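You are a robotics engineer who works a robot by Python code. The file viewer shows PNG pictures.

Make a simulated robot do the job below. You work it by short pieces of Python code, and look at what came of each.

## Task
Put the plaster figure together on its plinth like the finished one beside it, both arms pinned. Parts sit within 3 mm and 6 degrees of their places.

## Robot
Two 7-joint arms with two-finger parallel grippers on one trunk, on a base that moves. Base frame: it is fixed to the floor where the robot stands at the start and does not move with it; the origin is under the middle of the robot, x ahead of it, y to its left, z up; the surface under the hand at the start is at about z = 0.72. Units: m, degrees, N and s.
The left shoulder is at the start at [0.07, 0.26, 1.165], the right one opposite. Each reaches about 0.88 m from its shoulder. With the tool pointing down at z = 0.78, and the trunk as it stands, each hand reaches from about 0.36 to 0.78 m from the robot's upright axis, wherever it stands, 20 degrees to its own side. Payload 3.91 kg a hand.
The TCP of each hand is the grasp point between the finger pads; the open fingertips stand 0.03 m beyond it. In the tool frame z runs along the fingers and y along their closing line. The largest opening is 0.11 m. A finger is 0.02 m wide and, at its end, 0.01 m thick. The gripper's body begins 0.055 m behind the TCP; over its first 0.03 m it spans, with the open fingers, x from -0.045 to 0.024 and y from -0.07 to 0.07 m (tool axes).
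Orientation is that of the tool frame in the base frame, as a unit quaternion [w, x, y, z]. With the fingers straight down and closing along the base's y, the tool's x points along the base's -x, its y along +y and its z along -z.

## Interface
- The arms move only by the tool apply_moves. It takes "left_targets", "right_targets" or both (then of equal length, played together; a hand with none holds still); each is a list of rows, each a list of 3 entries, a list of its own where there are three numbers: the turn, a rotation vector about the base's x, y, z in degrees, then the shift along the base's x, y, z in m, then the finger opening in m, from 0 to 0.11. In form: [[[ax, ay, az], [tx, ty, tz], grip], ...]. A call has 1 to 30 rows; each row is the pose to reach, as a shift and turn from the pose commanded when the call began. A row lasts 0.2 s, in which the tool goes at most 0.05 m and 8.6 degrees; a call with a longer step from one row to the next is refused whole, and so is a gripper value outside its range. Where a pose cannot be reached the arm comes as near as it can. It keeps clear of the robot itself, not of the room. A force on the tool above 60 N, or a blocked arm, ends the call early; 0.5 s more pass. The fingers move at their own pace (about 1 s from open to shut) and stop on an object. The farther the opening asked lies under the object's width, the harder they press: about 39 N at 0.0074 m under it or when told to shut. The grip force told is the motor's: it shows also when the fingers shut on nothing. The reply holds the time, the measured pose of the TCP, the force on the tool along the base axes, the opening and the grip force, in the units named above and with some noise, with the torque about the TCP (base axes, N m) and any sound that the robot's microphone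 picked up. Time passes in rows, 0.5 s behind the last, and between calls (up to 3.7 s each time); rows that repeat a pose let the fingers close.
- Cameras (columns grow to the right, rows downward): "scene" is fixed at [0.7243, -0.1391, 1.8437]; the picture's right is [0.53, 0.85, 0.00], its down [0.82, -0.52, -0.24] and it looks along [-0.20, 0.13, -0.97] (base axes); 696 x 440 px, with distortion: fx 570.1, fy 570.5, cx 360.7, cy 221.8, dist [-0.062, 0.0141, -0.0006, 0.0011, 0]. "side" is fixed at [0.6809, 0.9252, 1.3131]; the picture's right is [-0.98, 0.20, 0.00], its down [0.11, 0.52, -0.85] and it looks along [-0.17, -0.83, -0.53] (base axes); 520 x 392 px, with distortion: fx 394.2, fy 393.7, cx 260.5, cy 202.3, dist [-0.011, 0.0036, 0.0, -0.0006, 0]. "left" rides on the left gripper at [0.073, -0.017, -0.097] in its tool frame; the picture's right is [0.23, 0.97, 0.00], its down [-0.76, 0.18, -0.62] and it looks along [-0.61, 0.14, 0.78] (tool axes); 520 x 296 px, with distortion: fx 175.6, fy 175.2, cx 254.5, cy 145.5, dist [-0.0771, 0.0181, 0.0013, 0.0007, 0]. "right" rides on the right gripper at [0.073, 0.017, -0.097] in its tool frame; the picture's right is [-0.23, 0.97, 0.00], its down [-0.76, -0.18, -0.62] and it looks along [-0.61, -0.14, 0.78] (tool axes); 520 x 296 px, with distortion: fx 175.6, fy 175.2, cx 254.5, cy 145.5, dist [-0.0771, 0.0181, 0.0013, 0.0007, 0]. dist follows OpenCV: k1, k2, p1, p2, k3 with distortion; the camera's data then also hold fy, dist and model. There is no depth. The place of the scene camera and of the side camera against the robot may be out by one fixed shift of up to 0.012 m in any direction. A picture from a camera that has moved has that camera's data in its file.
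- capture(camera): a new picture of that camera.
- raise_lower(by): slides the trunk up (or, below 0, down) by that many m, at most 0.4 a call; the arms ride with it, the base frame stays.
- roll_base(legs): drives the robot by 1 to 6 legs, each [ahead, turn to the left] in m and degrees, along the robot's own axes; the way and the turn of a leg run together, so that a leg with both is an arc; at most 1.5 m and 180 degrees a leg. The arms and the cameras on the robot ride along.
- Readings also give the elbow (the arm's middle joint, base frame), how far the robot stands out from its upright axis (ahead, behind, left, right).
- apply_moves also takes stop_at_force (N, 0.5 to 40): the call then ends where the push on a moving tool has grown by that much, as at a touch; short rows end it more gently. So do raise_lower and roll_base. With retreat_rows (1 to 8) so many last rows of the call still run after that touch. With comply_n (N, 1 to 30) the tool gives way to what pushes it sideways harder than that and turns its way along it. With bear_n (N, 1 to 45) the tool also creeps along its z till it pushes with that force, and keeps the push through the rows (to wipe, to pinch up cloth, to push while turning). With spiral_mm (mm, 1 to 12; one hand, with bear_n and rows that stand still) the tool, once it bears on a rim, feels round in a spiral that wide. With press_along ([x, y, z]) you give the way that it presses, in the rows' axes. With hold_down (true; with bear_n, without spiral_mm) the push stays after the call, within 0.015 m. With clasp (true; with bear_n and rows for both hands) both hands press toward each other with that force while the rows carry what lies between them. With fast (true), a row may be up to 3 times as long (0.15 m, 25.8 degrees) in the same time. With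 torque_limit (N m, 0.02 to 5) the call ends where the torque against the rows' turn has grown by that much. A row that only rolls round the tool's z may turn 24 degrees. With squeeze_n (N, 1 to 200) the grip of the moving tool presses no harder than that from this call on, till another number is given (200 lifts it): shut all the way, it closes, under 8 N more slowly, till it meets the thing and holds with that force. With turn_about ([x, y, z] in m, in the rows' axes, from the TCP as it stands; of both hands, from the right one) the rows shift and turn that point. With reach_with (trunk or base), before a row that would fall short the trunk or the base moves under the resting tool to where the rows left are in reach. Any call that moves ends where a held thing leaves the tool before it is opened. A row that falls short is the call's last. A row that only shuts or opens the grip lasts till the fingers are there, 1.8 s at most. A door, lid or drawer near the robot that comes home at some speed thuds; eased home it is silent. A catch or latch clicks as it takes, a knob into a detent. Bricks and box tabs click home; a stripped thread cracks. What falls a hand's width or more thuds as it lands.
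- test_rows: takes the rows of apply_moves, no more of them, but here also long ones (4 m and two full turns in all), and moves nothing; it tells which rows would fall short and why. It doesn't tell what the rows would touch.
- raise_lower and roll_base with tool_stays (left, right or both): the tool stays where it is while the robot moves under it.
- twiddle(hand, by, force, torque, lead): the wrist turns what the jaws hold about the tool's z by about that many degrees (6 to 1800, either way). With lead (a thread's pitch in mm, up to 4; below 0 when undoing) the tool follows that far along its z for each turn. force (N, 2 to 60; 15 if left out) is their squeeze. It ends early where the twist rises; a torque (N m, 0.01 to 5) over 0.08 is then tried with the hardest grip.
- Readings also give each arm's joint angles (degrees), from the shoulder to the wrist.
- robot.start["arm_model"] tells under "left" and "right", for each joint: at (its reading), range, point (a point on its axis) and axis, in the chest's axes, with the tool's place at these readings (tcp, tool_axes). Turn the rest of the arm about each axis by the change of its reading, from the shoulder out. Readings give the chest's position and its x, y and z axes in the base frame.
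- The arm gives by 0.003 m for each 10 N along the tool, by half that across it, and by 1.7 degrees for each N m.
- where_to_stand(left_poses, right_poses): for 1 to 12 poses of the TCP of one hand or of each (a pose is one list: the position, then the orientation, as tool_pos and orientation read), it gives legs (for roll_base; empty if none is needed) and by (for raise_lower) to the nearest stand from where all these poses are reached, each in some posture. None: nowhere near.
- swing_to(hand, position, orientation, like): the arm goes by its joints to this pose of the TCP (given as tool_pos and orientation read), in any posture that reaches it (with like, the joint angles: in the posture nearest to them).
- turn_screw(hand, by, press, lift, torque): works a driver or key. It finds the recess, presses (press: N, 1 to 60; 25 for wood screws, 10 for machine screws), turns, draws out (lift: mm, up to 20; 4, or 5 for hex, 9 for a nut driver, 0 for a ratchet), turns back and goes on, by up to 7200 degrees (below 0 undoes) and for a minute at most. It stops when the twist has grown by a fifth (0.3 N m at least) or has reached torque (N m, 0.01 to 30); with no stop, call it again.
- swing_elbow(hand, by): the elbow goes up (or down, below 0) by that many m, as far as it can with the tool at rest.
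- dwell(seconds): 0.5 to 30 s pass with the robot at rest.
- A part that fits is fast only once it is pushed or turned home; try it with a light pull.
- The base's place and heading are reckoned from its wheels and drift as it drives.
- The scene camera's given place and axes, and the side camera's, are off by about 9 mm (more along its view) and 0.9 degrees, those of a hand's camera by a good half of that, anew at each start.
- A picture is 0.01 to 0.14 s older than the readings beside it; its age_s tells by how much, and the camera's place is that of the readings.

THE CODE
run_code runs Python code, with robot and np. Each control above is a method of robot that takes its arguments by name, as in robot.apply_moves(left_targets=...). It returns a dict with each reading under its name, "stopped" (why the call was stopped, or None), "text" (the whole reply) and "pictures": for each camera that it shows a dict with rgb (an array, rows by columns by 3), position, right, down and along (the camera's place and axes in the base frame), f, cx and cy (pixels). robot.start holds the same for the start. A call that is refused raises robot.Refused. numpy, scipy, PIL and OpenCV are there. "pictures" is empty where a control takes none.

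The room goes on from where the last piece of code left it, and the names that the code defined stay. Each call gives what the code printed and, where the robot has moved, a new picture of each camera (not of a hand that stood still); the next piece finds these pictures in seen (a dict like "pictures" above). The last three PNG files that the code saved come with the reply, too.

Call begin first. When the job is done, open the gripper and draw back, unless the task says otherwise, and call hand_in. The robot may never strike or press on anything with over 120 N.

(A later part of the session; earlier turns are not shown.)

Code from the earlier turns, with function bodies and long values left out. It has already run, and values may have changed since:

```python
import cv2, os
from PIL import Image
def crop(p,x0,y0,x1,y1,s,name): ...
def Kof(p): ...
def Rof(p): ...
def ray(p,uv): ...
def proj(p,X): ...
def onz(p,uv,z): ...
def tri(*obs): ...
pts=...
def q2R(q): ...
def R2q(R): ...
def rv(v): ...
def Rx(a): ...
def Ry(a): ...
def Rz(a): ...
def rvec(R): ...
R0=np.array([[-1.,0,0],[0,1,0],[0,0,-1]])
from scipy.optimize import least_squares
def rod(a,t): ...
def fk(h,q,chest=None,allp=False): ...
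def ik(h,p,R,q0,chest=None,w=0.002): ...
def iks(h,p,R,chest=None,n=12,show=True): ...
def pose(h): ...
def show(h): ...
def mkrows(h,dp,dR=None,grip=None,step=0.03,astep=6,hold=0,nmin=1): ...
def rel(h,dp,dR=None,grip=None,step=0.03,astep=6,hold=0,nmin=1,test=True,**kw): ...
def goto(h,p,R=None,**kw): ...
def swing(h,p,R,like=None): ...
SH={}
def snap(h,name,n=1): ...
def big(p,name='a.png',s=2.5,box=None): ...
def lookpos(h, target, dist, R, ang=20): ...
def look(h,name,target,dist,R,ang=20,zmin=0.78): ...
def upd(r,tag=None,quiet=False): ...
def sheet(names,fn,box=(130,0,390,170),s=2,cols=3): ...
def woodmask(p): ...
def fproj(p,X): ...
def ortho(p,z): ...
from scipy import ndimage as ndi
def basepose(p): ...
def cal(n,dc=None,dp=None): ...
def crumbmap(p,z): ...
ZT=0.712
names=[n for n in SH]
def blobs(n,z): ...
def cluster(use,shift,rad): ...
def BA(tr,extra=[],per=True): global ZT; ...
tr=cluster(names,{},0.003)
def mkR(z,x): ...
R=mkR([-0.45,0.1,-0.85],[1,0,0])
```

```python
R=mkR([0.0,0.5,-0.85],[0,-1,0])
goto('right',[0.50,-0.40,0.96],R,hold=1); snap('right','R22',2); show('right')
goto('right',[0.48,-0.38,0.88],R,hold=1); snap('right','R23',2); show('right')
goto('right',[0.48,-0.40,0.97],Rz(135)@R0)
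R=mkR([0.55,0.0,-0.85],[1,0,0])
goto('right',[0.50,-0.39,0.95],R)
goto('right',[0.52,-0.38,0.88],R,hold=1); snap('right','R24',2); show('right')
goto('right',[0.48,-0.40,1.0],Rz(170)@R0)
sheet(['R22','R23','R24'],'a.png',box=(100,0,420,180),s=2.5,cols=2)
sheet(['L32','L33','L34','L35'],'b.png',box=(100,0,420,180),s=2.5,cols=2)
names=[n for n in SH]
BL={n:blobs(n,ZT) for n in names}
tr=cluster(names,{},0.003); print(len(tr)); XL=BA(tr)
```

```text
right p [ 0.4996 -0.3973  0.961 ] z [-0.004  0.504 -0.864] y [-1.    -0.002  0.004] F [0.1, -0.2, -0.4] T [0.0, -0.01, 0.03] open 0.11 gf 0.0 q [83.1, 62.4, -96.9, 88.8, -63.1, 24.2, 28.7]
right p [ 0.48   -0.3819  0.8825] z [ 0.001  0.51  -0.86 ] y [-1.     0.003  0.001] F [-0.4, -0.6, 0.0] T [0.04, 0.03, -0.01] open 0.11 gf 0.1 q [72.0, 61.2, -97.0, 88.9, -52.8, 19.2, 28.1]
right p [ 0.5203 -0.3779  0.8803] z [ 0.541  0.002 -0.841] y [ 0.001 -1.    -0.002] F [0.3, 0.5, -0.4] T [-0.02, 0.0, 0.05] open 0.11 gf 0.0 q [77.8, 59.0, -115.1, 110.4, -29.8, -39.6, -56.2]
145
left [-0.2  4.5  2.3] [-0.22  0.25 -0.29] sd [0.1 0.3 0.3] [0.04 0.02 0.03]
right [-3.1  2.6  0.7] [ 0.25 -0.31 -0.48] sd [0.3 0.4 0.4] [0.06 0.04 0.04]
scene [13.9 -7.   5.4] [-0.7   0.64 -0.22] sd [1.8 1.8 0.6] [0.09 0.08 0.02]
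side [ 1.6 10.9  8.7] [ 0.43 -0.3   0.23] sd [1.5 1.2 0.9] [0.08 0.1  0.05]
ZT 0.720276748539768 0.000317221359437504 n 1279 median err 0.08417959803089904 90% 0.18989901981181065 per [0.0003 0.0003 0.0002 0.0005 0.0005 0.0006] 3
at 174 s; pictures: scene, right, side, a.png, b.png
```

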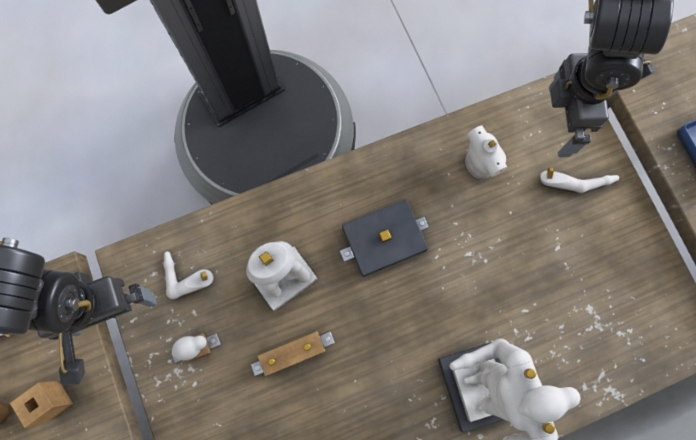

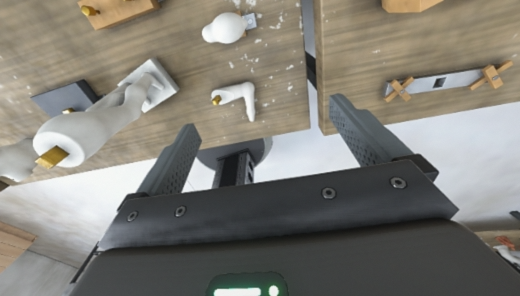

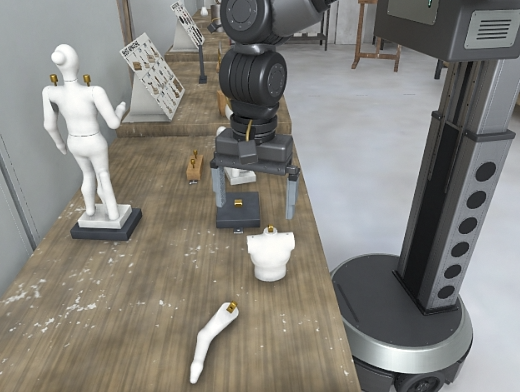

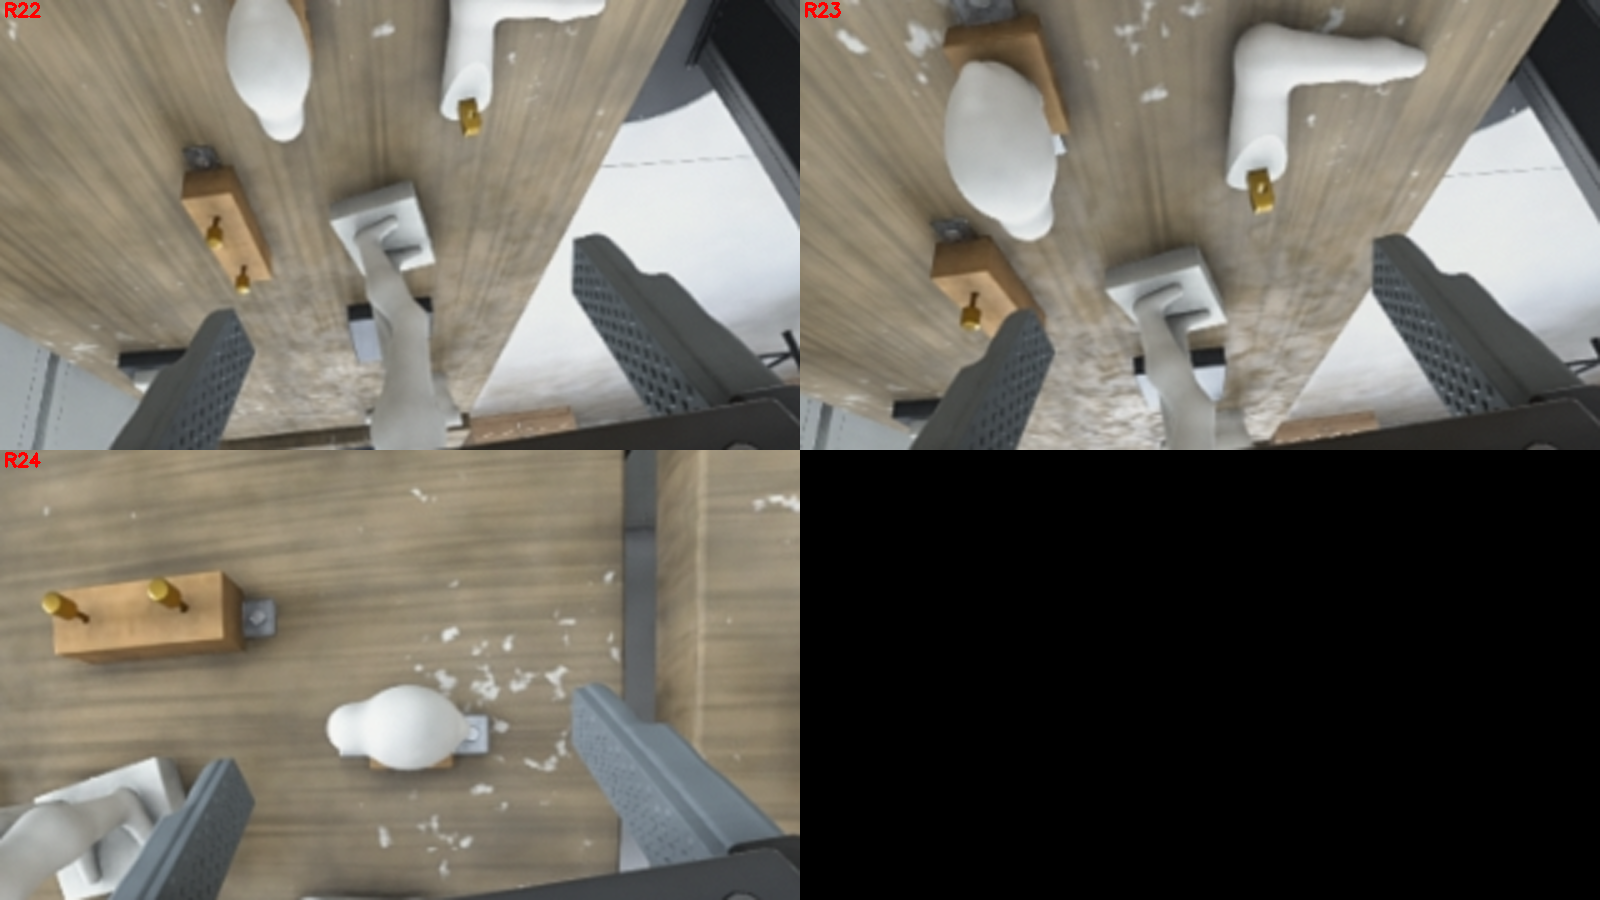

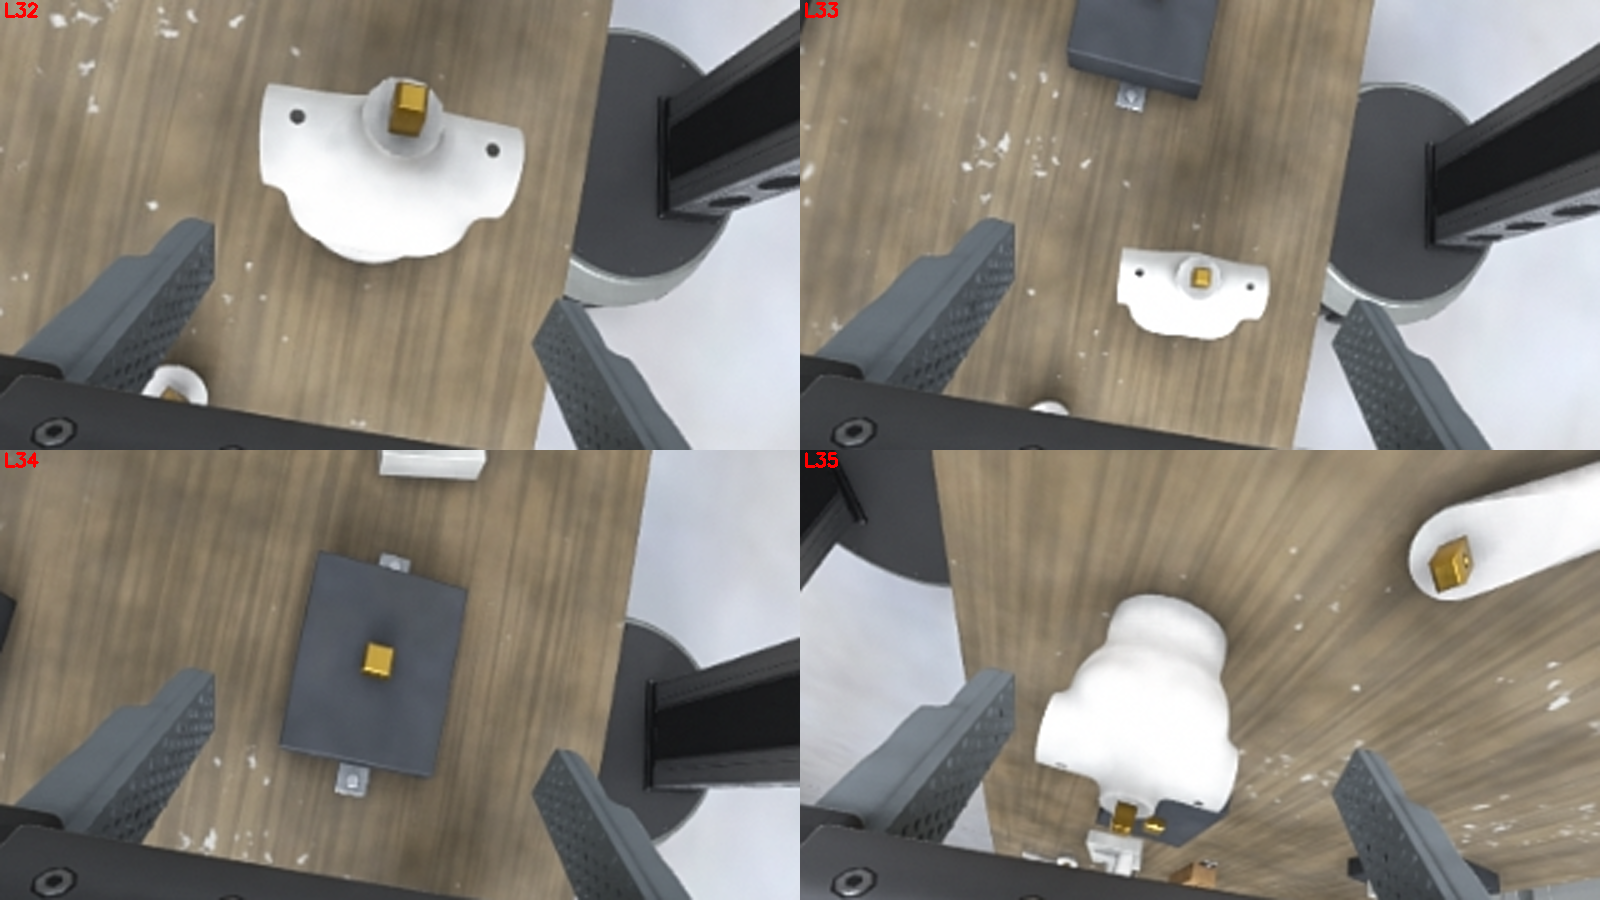

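```python
from scipy.spatial import ConvexHull
def boxpts(sx,sy,z0,z1,ch=0.0):
    P_=[]
    for a in(-1,1):
        for b in(-1,1):
            P_+=[[a*sx/2,b*sy/2,z0],[a*sx/2,b*sy/2,z1-ch],[a*(sx/2-ch),b*(sy/2-ch),z1]]
    return np.array(P_)
def brassF(im):
    im=im.astype(np.float32); return (im[...,0]-im[...,2])/(im[...,0]+im[...,2]+10)
def hull2(uv):
    return uv[ConvexHull(uv).vertices]
def sdist(H,Q):
    A=H;B=np.roll(H,-1,0);E=B-A;L=np.linalg.norm(E,axis=1)+1e-9;N=np.c_[E[:,1],-E[:,0]]/L[:,None]
    return (np.einsum('qek,ek->qe',Q[:,None]-A[None],N)).max(1)
def edgepts(p,H,rng=2.5,mode='brass',sp=0.8):
    im=p['rgb'].astype(np.float32); out=[]
    ts=np.arange(-rng-1.5,rng+1.51,0.25)
    A=H;B=np.roll(H,-1,0); L=np.linalg.norm(B-A,axis=1); cum=np.r_[0,np.cumsum(L)]
    for s in np.arange(0,cum[-1],sp):
        k=min(np.searchsorted(cum,s,side='right')-1,len(L)-1); e=(B[k]-A[k])/L[k]; c=A[k]+e*(s-cum[k]); n=np.array([e[1],-e[0]])
        q=c+ts[:,None]*n
        if q.min()<0 or q[:,0].max()>im.shape[1]-1 or q[:,1].max()>im.shape[0]-1: continue
        col=np.stack([ndi.map_coordinates(im[...,j],[q[:,1],q[:,0]],order=1) for j in range(3)],1)
        if mode=='brass':
            F=(col[:,0]-col[:,2])/(col[:,0]+col[:,2]+10)
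            if F[:len(F)//2].max()<0.33 or F[-3:].mean()>0.3: continue
            v=col[:,2]
            g=ndi.gaussian_filter1d(v,2,order=1)
        elif mode=='white':
            v=col[:,2]; g=-ndi.gaussian_filter1d(v,2,order=1)
        elif mode=='dark':
            v=col[:,0]; g=ndi.gaussian_filter1d(v,2,order=1)
        else:
            g=np.linalg.norm(ndi.gaussian_filter1d(col,2,order=1,axis=0),axis=1)
        g2=g[6:-6]; i=g2.argmax()+6
        if g[i]<1.5 or i in(6,len(g)-7): continue
        d=(g[i-1]-g[i+1])/(2*(g[i-1]-2*g[i]+g[i+1])+1e-9)
        out.append(c+(ts[i]+0.25*d)*n)
    return np.array(out).reshape(-1,2)
def fitsil(model,x0,views,sig,mode='brass',rngs=(4,2.5,1.5),cams=None,prior=None,verbose=True):
    x=np.array(x0,float); sig=np.array(sig,float); xp=x.copy() if prior is None else np.array(prior,float)
    C=cams or {n:cal(n) for n in views}
    for rng in rngs:
        E={n:edgepts(C[n],hull2(fproj(C[n],model(x))),rng,mode) for n in views}
        def f(y):
            xx=xp+y*sig; M=model(xx)
            return np.concatenate([sdist(hull2(fproj(C[n],M)),E[n])/0.4 for n in views if len(E[n])]+[y*2])
        s=least_squares(f,(x-xp)/sig,loss='cauchy',diff_step=None,x_scale=1.0); x=xp+s.x*sig
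    if verbose: print('fit',x,'rms',np.round(np.median(np.abs(s.fun[:-len(x)]))*0.4,2),{n:len(E[n]) for n in views})
    return x
def overlay(views,ptsf,fn,center=None,half=20,s=8,cols=4,cams=None,lines=None):
    ims=[]
    for n in views:
        p=(cams or {}).get(n) or cal(n); sets=ptsf if isinstance(ptsf,list) else [ptsf]
        c=fproj(p,np.array(center,float) if center is not None else sets[0].mean(0)); x0,y0=int(c[0])-half,int(c[1])-half
        M=np.array([[s,0,-(x0-0.5)*s-0.5],[0,s,-(y0-0.5)*s-0.5]])
        im=cv2.warpAffine(p['rgb'],M,(2*half*s,2*half*s),flags=cv2.INTER_CUBIC)
        T=lambda uv:np.round((uv@M[:,:2].T+M[:,2])*8).astype(np.int32)
        for X in sets:
            uv=fproj(p,X)
            if len(X)>=4: cv2.polylines(im,[T(hull2(uv))],True,(255,0,0),1,cv2.LINE_AA,3)
            else:
                for q in T(uv): cv2.circle(im,tuple(int(a) for a in q),16,(255,0,0),-1,cv2.LINE_AA,3)
        for l in (lines or []): cv2.polylines(im,[T(fproj(p,np.array(l)))],False,(0,160,255),1,cv2.LINE_AA,3)
        cv2.putText(im,n,(4,16),0,0.6,(255,0,255),2); ims.append(im)
    while len(ims)%cols: ims.append(np.zeros_like(ims[0]))
    Image.fromarray(np.vstack([np.hstack(ims[i:i+cols]) for i in range(0,len(ims),cols)])).save(fn)
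for k,(a,b) in pts.items(): print(k,*tri((cal('S0'),a),(cal('D0'),b)))
```

```text
plinthpeg [0.5628 0.0492 0.7567] [0.001, 0.001]
legpeg [ 0.5254 -0.1604  0.9666] [0.0015, 0.0015]
neckpeg [0.5334 0.2993 0.8438] [0.001, 0.001]
pinL [ 0.6658 -0.1874  0.7734] [0.0009, 0.0009]
pinR [ 0.6539 -0.2563  0.7716] [0.0011, 0.0011]
armApeg [0.6258 0.4043 0.7573] [0.0011, 0.0011]
armBpeg [ 0.444  -0.2869  0.756 ] [0.0001, 0.0001]
armAtip [0.7115 0.529  0.7291] [0.0017, 0.0017]
armBtip [ 0.3605 -0.3335  0.7278] [0.0007, 0.0007]
fpin1 [0.8622 0.0542 1.0992] [0.0013, 0.0013]
fpin2 [0.9301 0.036  1.0992] [0.0008, 0.0008]
hole1 [0.4976 0.3014 0.8209] [0.002, 0.002]
hole2 [0.5687 0.2955 0.8207] [0.0003, 0.0003]
plc1 [0.6265 0.1082 0.7481] [0.0006, 0.0006]
plc2 [0.5211 0.1248 0.7439] [0.0007, 0.0007]
plc3 [ 0.4974 -0.0091  0.7423] [0.0021, 0.0021]
plc4 [ 0.604  -0.0272  0.7441] [0.0004, 0.0004]
at 174 s; pictures: none, as the robot has not moved
```

```python
def ubox(x):  # cx,cy,yaw,sx,sy,z0,z1
    return boxpts(x[3],x[4],x[5],x[6],0.0007)@Rz(x[2]).T+[x[0],x[1],0]
def ubox0(x): return boxpts(x[3],x[4],x[5],x[6],0.0001)@Rz(x[2]).T+[x[0],x[1],0]
vP=['L17','L18','L19','L20','L21','L22','L16','L23','L24','L34','S0','D0']
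xPl=fitsil(ubox0,[0.5625,0.0495,-9.5,0.105,0.135,0.7203,0.745],vP,[.005,.005,3,.005,.005,.0003,.004],mode='dark')
xPp=fitsil(ubox,[0.5625,0.0495,-9.5,0.018,0.018,xPl[6],0.759],vP,[.005,.005,5,.005,.005,.0003,.004])
overlay(vP,[ubox(xPp)],'a.png',half=20,s=8)
vH=['R1','R2','R3','R4','R5','R6','L24','S0','D0']
xHp=fitsil(ubox,[0.5254,-0.1604,8,0.015,0.015,0.953,0.970],vH,[.005,.005,10,.005,.005,.005,.004])
overlay(vH,[ubox(xHp)],'b.png',half=20,s=8,cols=5)
vN=['L3','L4','L5','L6','L7','L8','L9','L32','L33','L35','S0','D0']
xNp=fitsil(ubox,[0.5334,0.2993,-5,0.01,0.01,0.830,0.846],vN,[.005,.005,10,.005,.005,.005,.004])
overlay(vN,[ubox(xNp)],'c.png',half=20,s=8)
```

```text
fit [ 0.5626  0.0479 -9.5645  0.1112  0.1399  0.7206  0.7433] rms 0.24 {'L17': 441, 'L18': 506, 'L19': 426, 'L20': 352, 'L21': 359, 'L22': 443, 'L16': 281, 'L23': 232, 'L24': 270, 'L34': 277, 'S0': 270, 'D0': 187}
fit [ 0.5625  0.0468 -8.9786  0.021   0.0186  0.7472  0.7571] rms 0.3 {'L17': 68, 'L18': 80, 'L19': 65, 'L20': 89, 'L21': 72, 'L22': 87, 'L16': 32, 'L23': 59, 'L24': 43, 'L34': 36, 'S0': 45, 'D0': 5}
fit [ 0.5265 -0.1627  4.6913  0.0154  0.0152  0.9521  0.971 ] rms 0.25 {'R1': 29, 'R2': 68, 'R3': 53, 'R4': 67, 'R5': 54, 'R6': 56, 'L24': 95, 'S0': 43, 'D0': 30}
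fit [ 0.5336  0.2996 -4.2977  0.0098  0.0098  0.8344  0.8469] rms 0.24 {'L3': 46, 'L4': 51, 'L5': 53, 'L6': 48, 'L7': 42, 'L8': 38, 'L9': 52, 'L32': 76, 'L33': 30, 'L35': 42, 'S0': 22, 'D0': 22}
at 174 s; pictures: a.png, b.png, c.png
```

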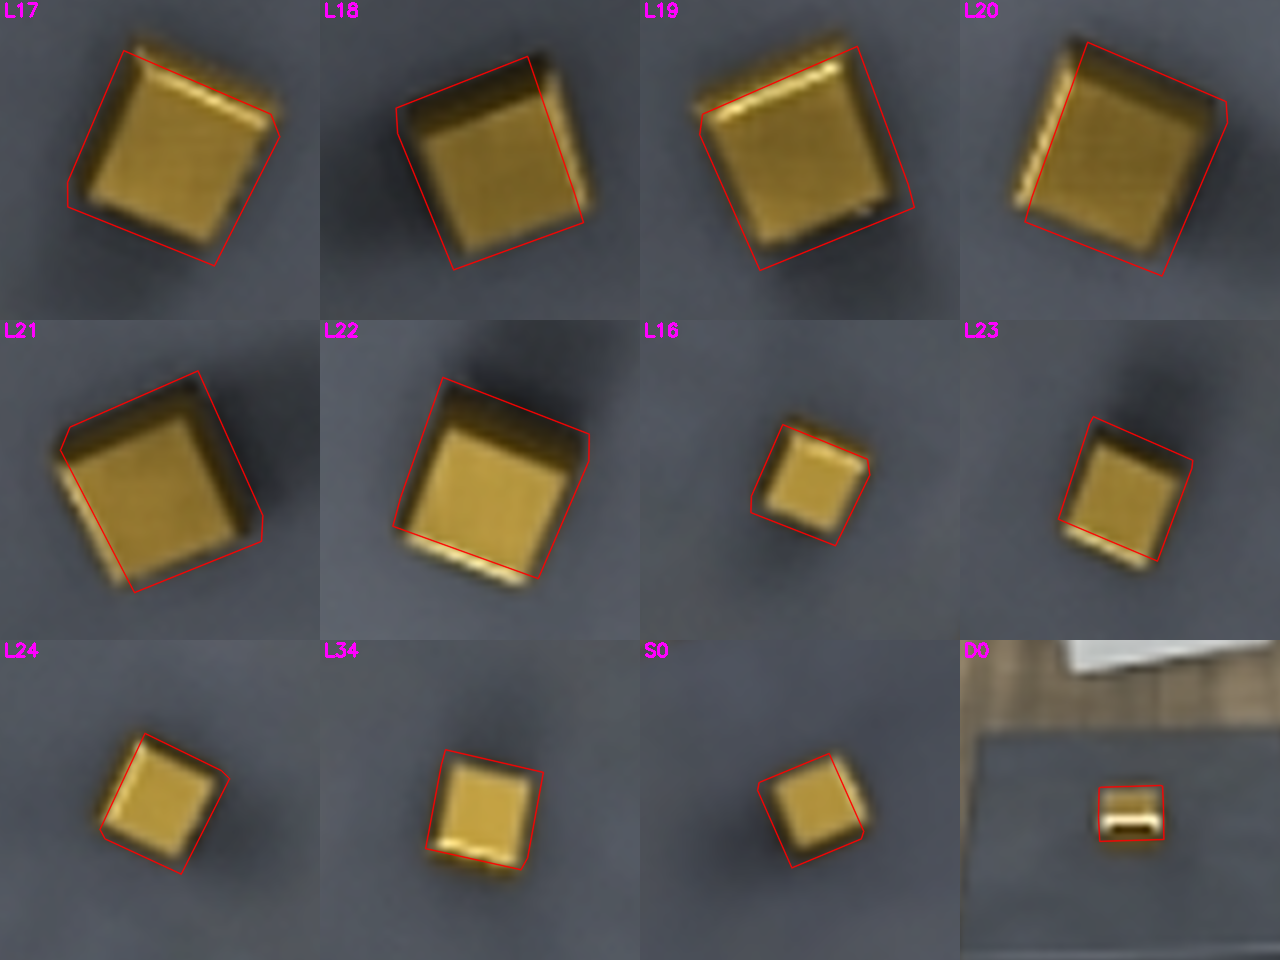

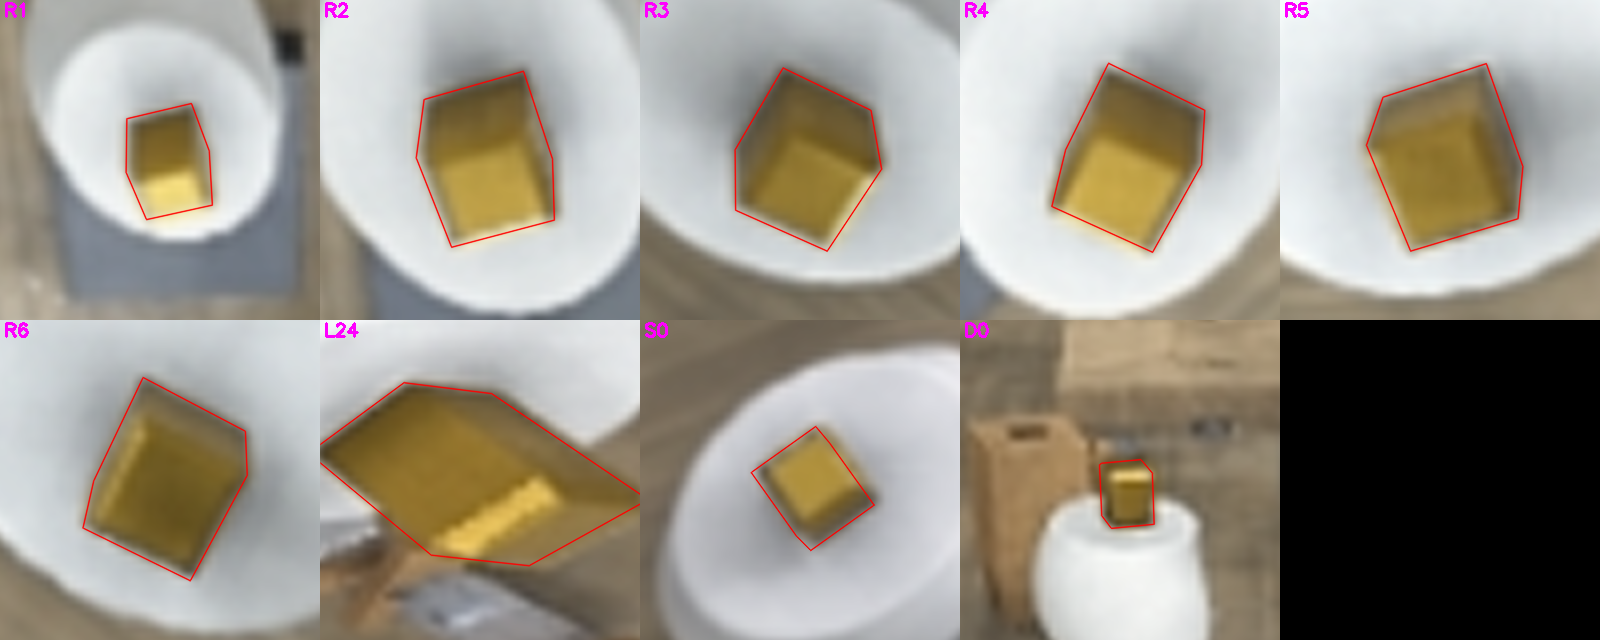

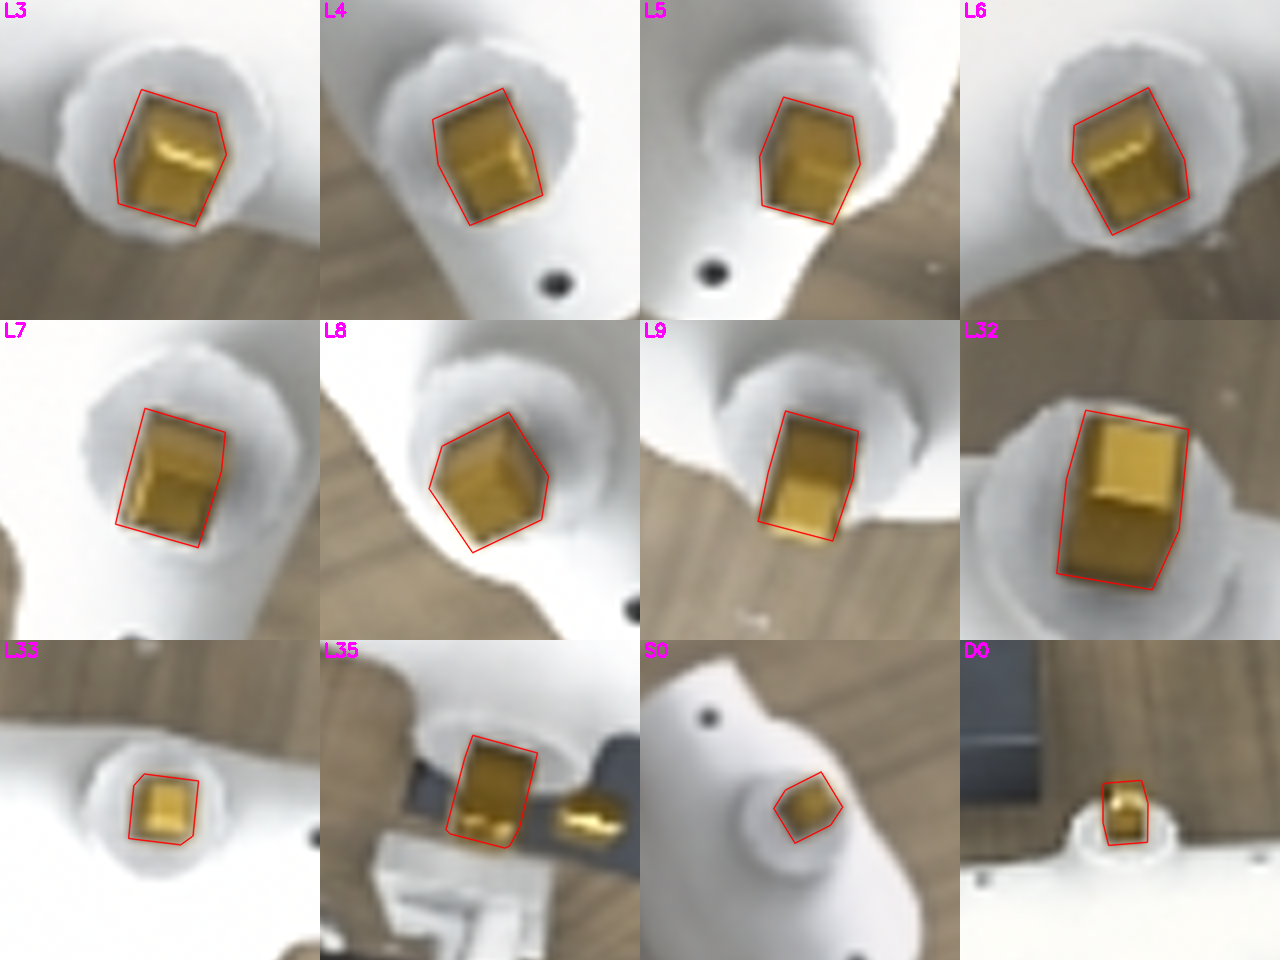

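```python
vS=['R1','R2','R3','R4','R5','R6','R7','R22','R23','L24','S0','D0']
xSl=fitsil(ubox0,[0.527,-0.155,5,0.08,0.104,0.7203,0.74],vS,[.005,.005,5,.005,.005,.0003,.004],mode='white',rngs=(5,4,2.5,1.5))
overlay(vS,[ubox0(xSl)],'a.png',half=40,s=4)
vF=['L16','L25','L26','L27','L28','L31','R20','S0','D0','L34']
xFp=fitsil(ubox0,[0.89,0.04,-15+90,0.111,0.14,0.7203,0.744],vF,[.02,.02,10,.003,.003,.0003,.001],mode='dark',rngs=(8,5,4,2.5,1.5))
xFs=fitsil(ubox0,[xFp[0],xFp[1],xFp[2],xSl[3],xSl[4],0.744,0.744+xSl[6]-0.7203],vF,[.005,.005,3,.003,.003,.0005,.001],mode='white',rngs=(4,2.5,1.5))
overlay(vF,[ubox0(xFp),ubox0(xFs)],'b.png',half=50,s=4)
```

```text
fit [ 0.5277 -0.1617  4.8646  0.0774  0.1041  0.7217  0.7411] rms 0.23 {'R1': 114, 'R2': 156, 'R3': 155, 'R4': 141, 'R5': 136, 'R6': 139, 'R7': 140, 'R22': 138, 'R23': 108, 'L24': 166, 'S0': 194, 'D0': 89}
fit [ 0.8966  0.0429 74.4321  0.1092  0.1386  0.7204  0.7449] rms 0.18 {'L16': 221, 'L25': 239, 'L26': 249, 'L27': 209, 'L28': 95, 'L31': 106, 'R20': 194, 'S0': 217, 'D0': 168, 'L34': 323}
fit [ 0.8969  0.0444 74.2878  0.0776  0.1037  0.7458  0.7661] rms 0.13 {'L16': 176, 'L25': 211, 'L26': 203, 'L27': 167, 'L28': 107, 'L31': 130, 'R20': 157, 'S0': 91, 'D0': 143, 'L34': 254}
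at 174 s; pictures: a.png, b.png
```

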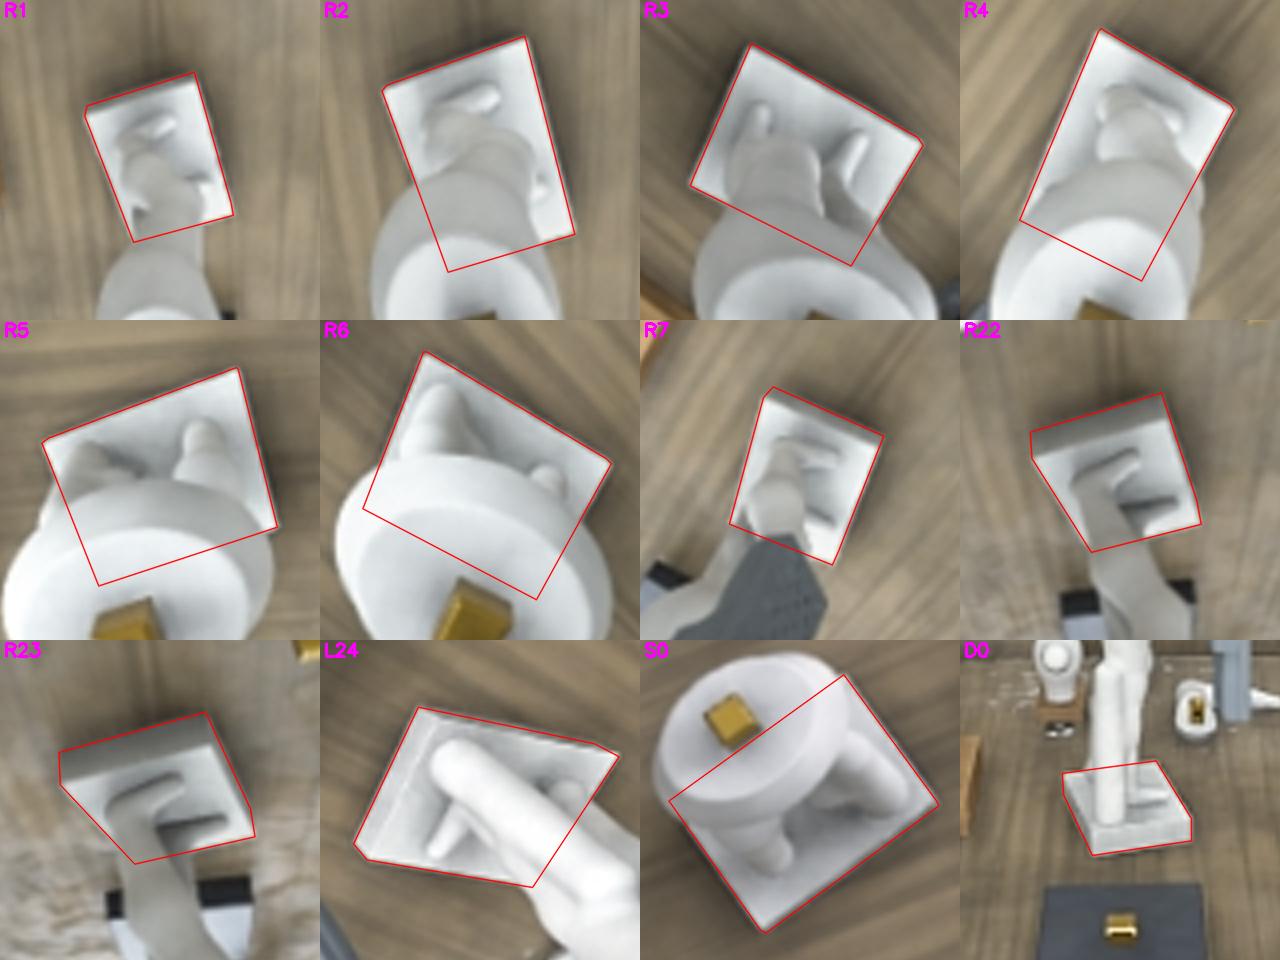

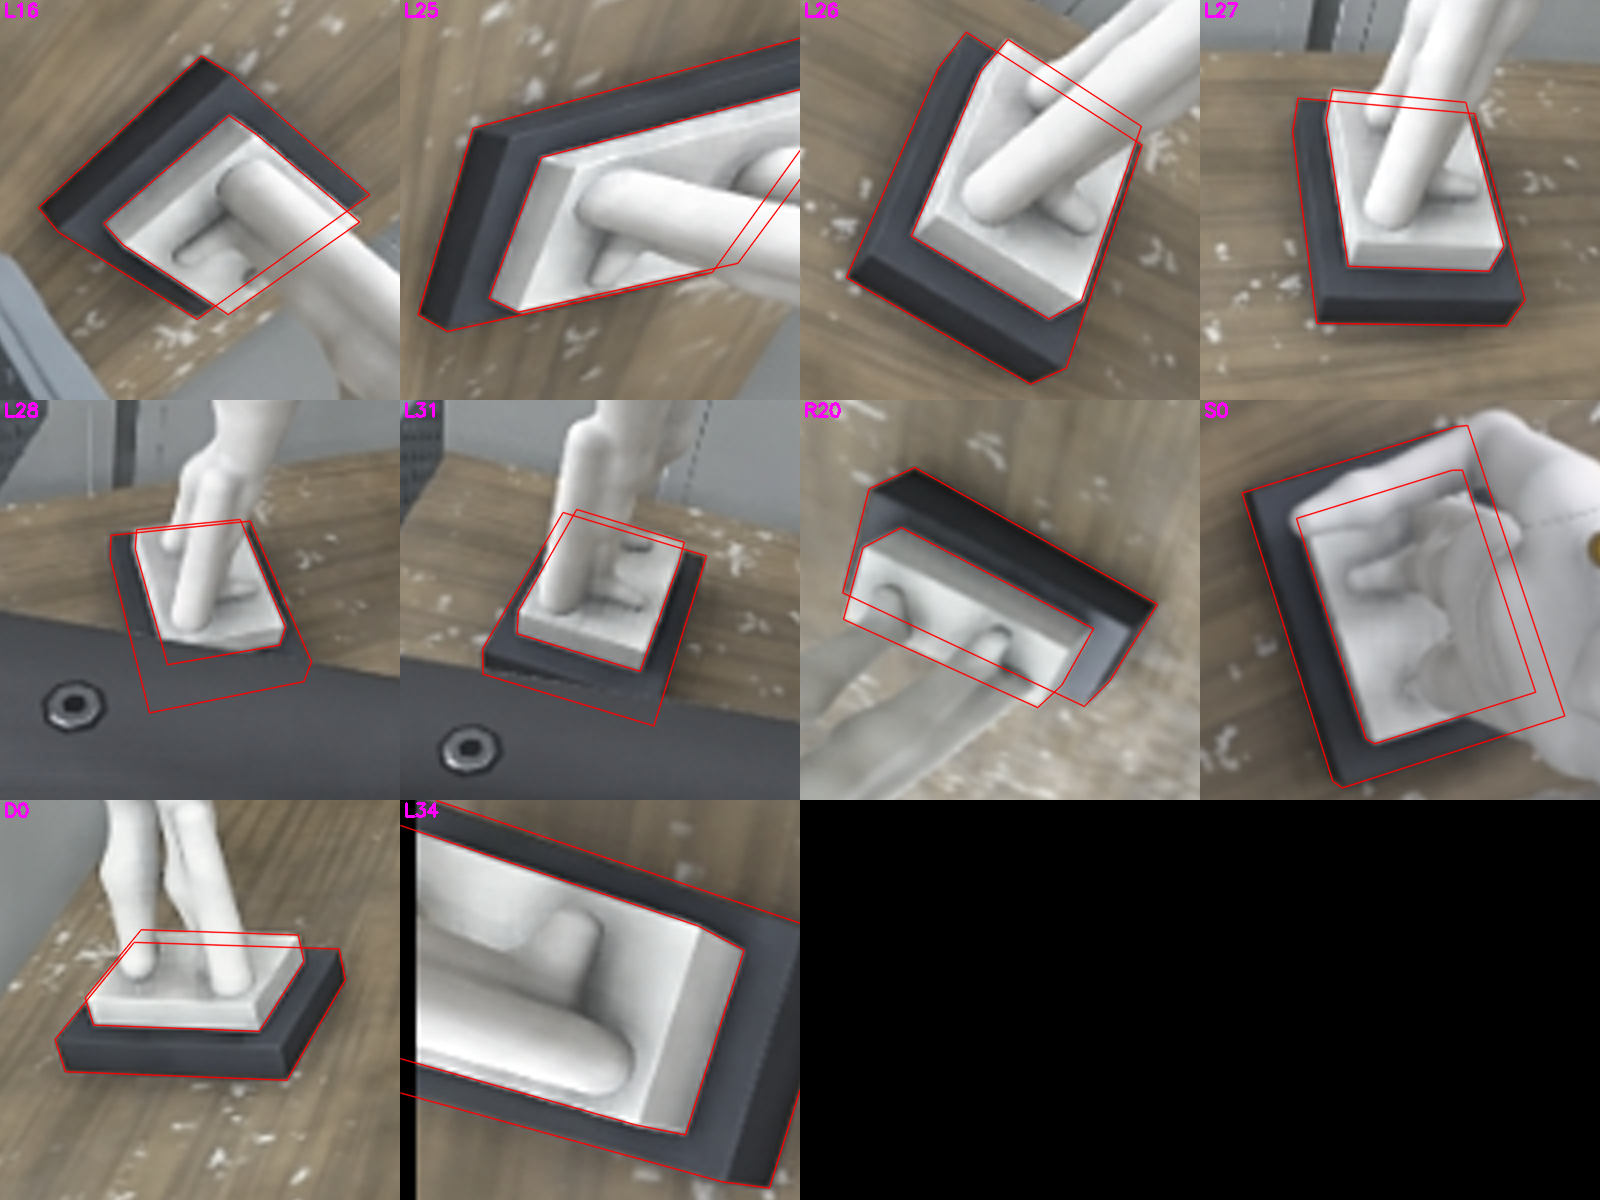

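```python
def tenR(x): return Rz(x[3])@Ry(x[4])@Rx(x[5])   # local z = tenon axis, local x = toward the elbow (down on the figure)
def tenon(x): return boxpts(x[6],x[7],0,x[8],0.0007)@tenR(x).T+x[:3]
def brasscen(n,X,half=14):
    p=cal(n); c=fproj(p,np.array(X)); x0,y0=max(int(c[0])-half,0),max(int(c[1])-half,0)
    F=brassF(p['rgb'][y0:y0+2*half,x0:x0+2*half]); m=F>0.4; lab,k=ndi.label(m)
    if k==0: return None
    i=np.argmax(np.bincount(lab.ravel())[1:])+1; yy,xx=np.nonzero(lab==i); return (xx.mean()+x0,yy.mean()+y0)
vA=['L1','L2','L4','L10','L11','L12','L13','L14','L15','L35','S0','D0']
vB=['R5','R7','R8','R9','R10','R11','R12','R14','R16','R22','R23','S0']
cA=tri(*[(cal(n),brasscen(n,[0.6258,0.4043,0.755])) for n in vA]); cB=tri(*[(cal(n),brasscen(n,[0.444,-0.2869,0.755])) for n in vB]); print(cA,cB)
x0=np.r_[cA[0],45,0,-20,0.01,0.01,0.02]; x0[:3]-=tenR(x0)[:,2]*0.01
xA=fitsil(tenon,x0,vA,[.004]*3+[20,20,20,.002,.002,.004],rngs=(4,4,3,2,1.5))
x0=np.r_[cB[0],-95,-20,0,0.01,0.01,0.02]; x0[:3]-=tenR(x0)[:,2]*0.01
xB=fitsil(tenon,x0,vB,[.004]*3+[20,20,20,.002,.002,.004],rngs=(4,4,3,2,1.5))
overlay(vA,[tenon(xA)],'a.png',half=20,s=8);overlay(vB,[tenon(xB)],'b.png',half=20,s=8)
```

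```text
(array([0.6297, 0.4033, 0.7491]), [0.0026, 0.0021, 0.0014, 0.0004, 0.0006, 0.0003, 0.0006, 0.0011, 0.0018, 0.0014, 0.0005, 0.003]) (array([ 0.4449, -0.2903,  0.7478]), [0.0011, 0.0013, 0.0014, 0.001, 0.0003, 0.0015, 0.0011, 0.0013, 0.0011, 0.0006, 0.0008, 0.0019])
fit [  0.6344   0.402    0.7394  55.2916  -6.9798 -24.7883   0.0096   0.0117   0.0213] rms 0.14 {'L1': 37, 'L2': 62, 'L4': 36, 'L10': 58, 'L11': 68, 'L12': 67, 'L13': 63, 'L14': 38, 'L15': 34, 'L35': 57, 'S0': 29, 'D0': 40}
fit [  0.4448  -0.2938   0.7382 -96.437  -17.3511   3.1279   0.0093   0.0116   0.0193] rms 0.13 {'R5': 16, 'R7': 17, 'R8': 27, 'R9': 52, 'R10': 54, 'R11': 57, 'R12': 51, 'R14': 44, 'R16': 61, 'R22': 45, 'R23': 53, 'S0': 23}
at 174 s; pictures: a.png, b.png
```

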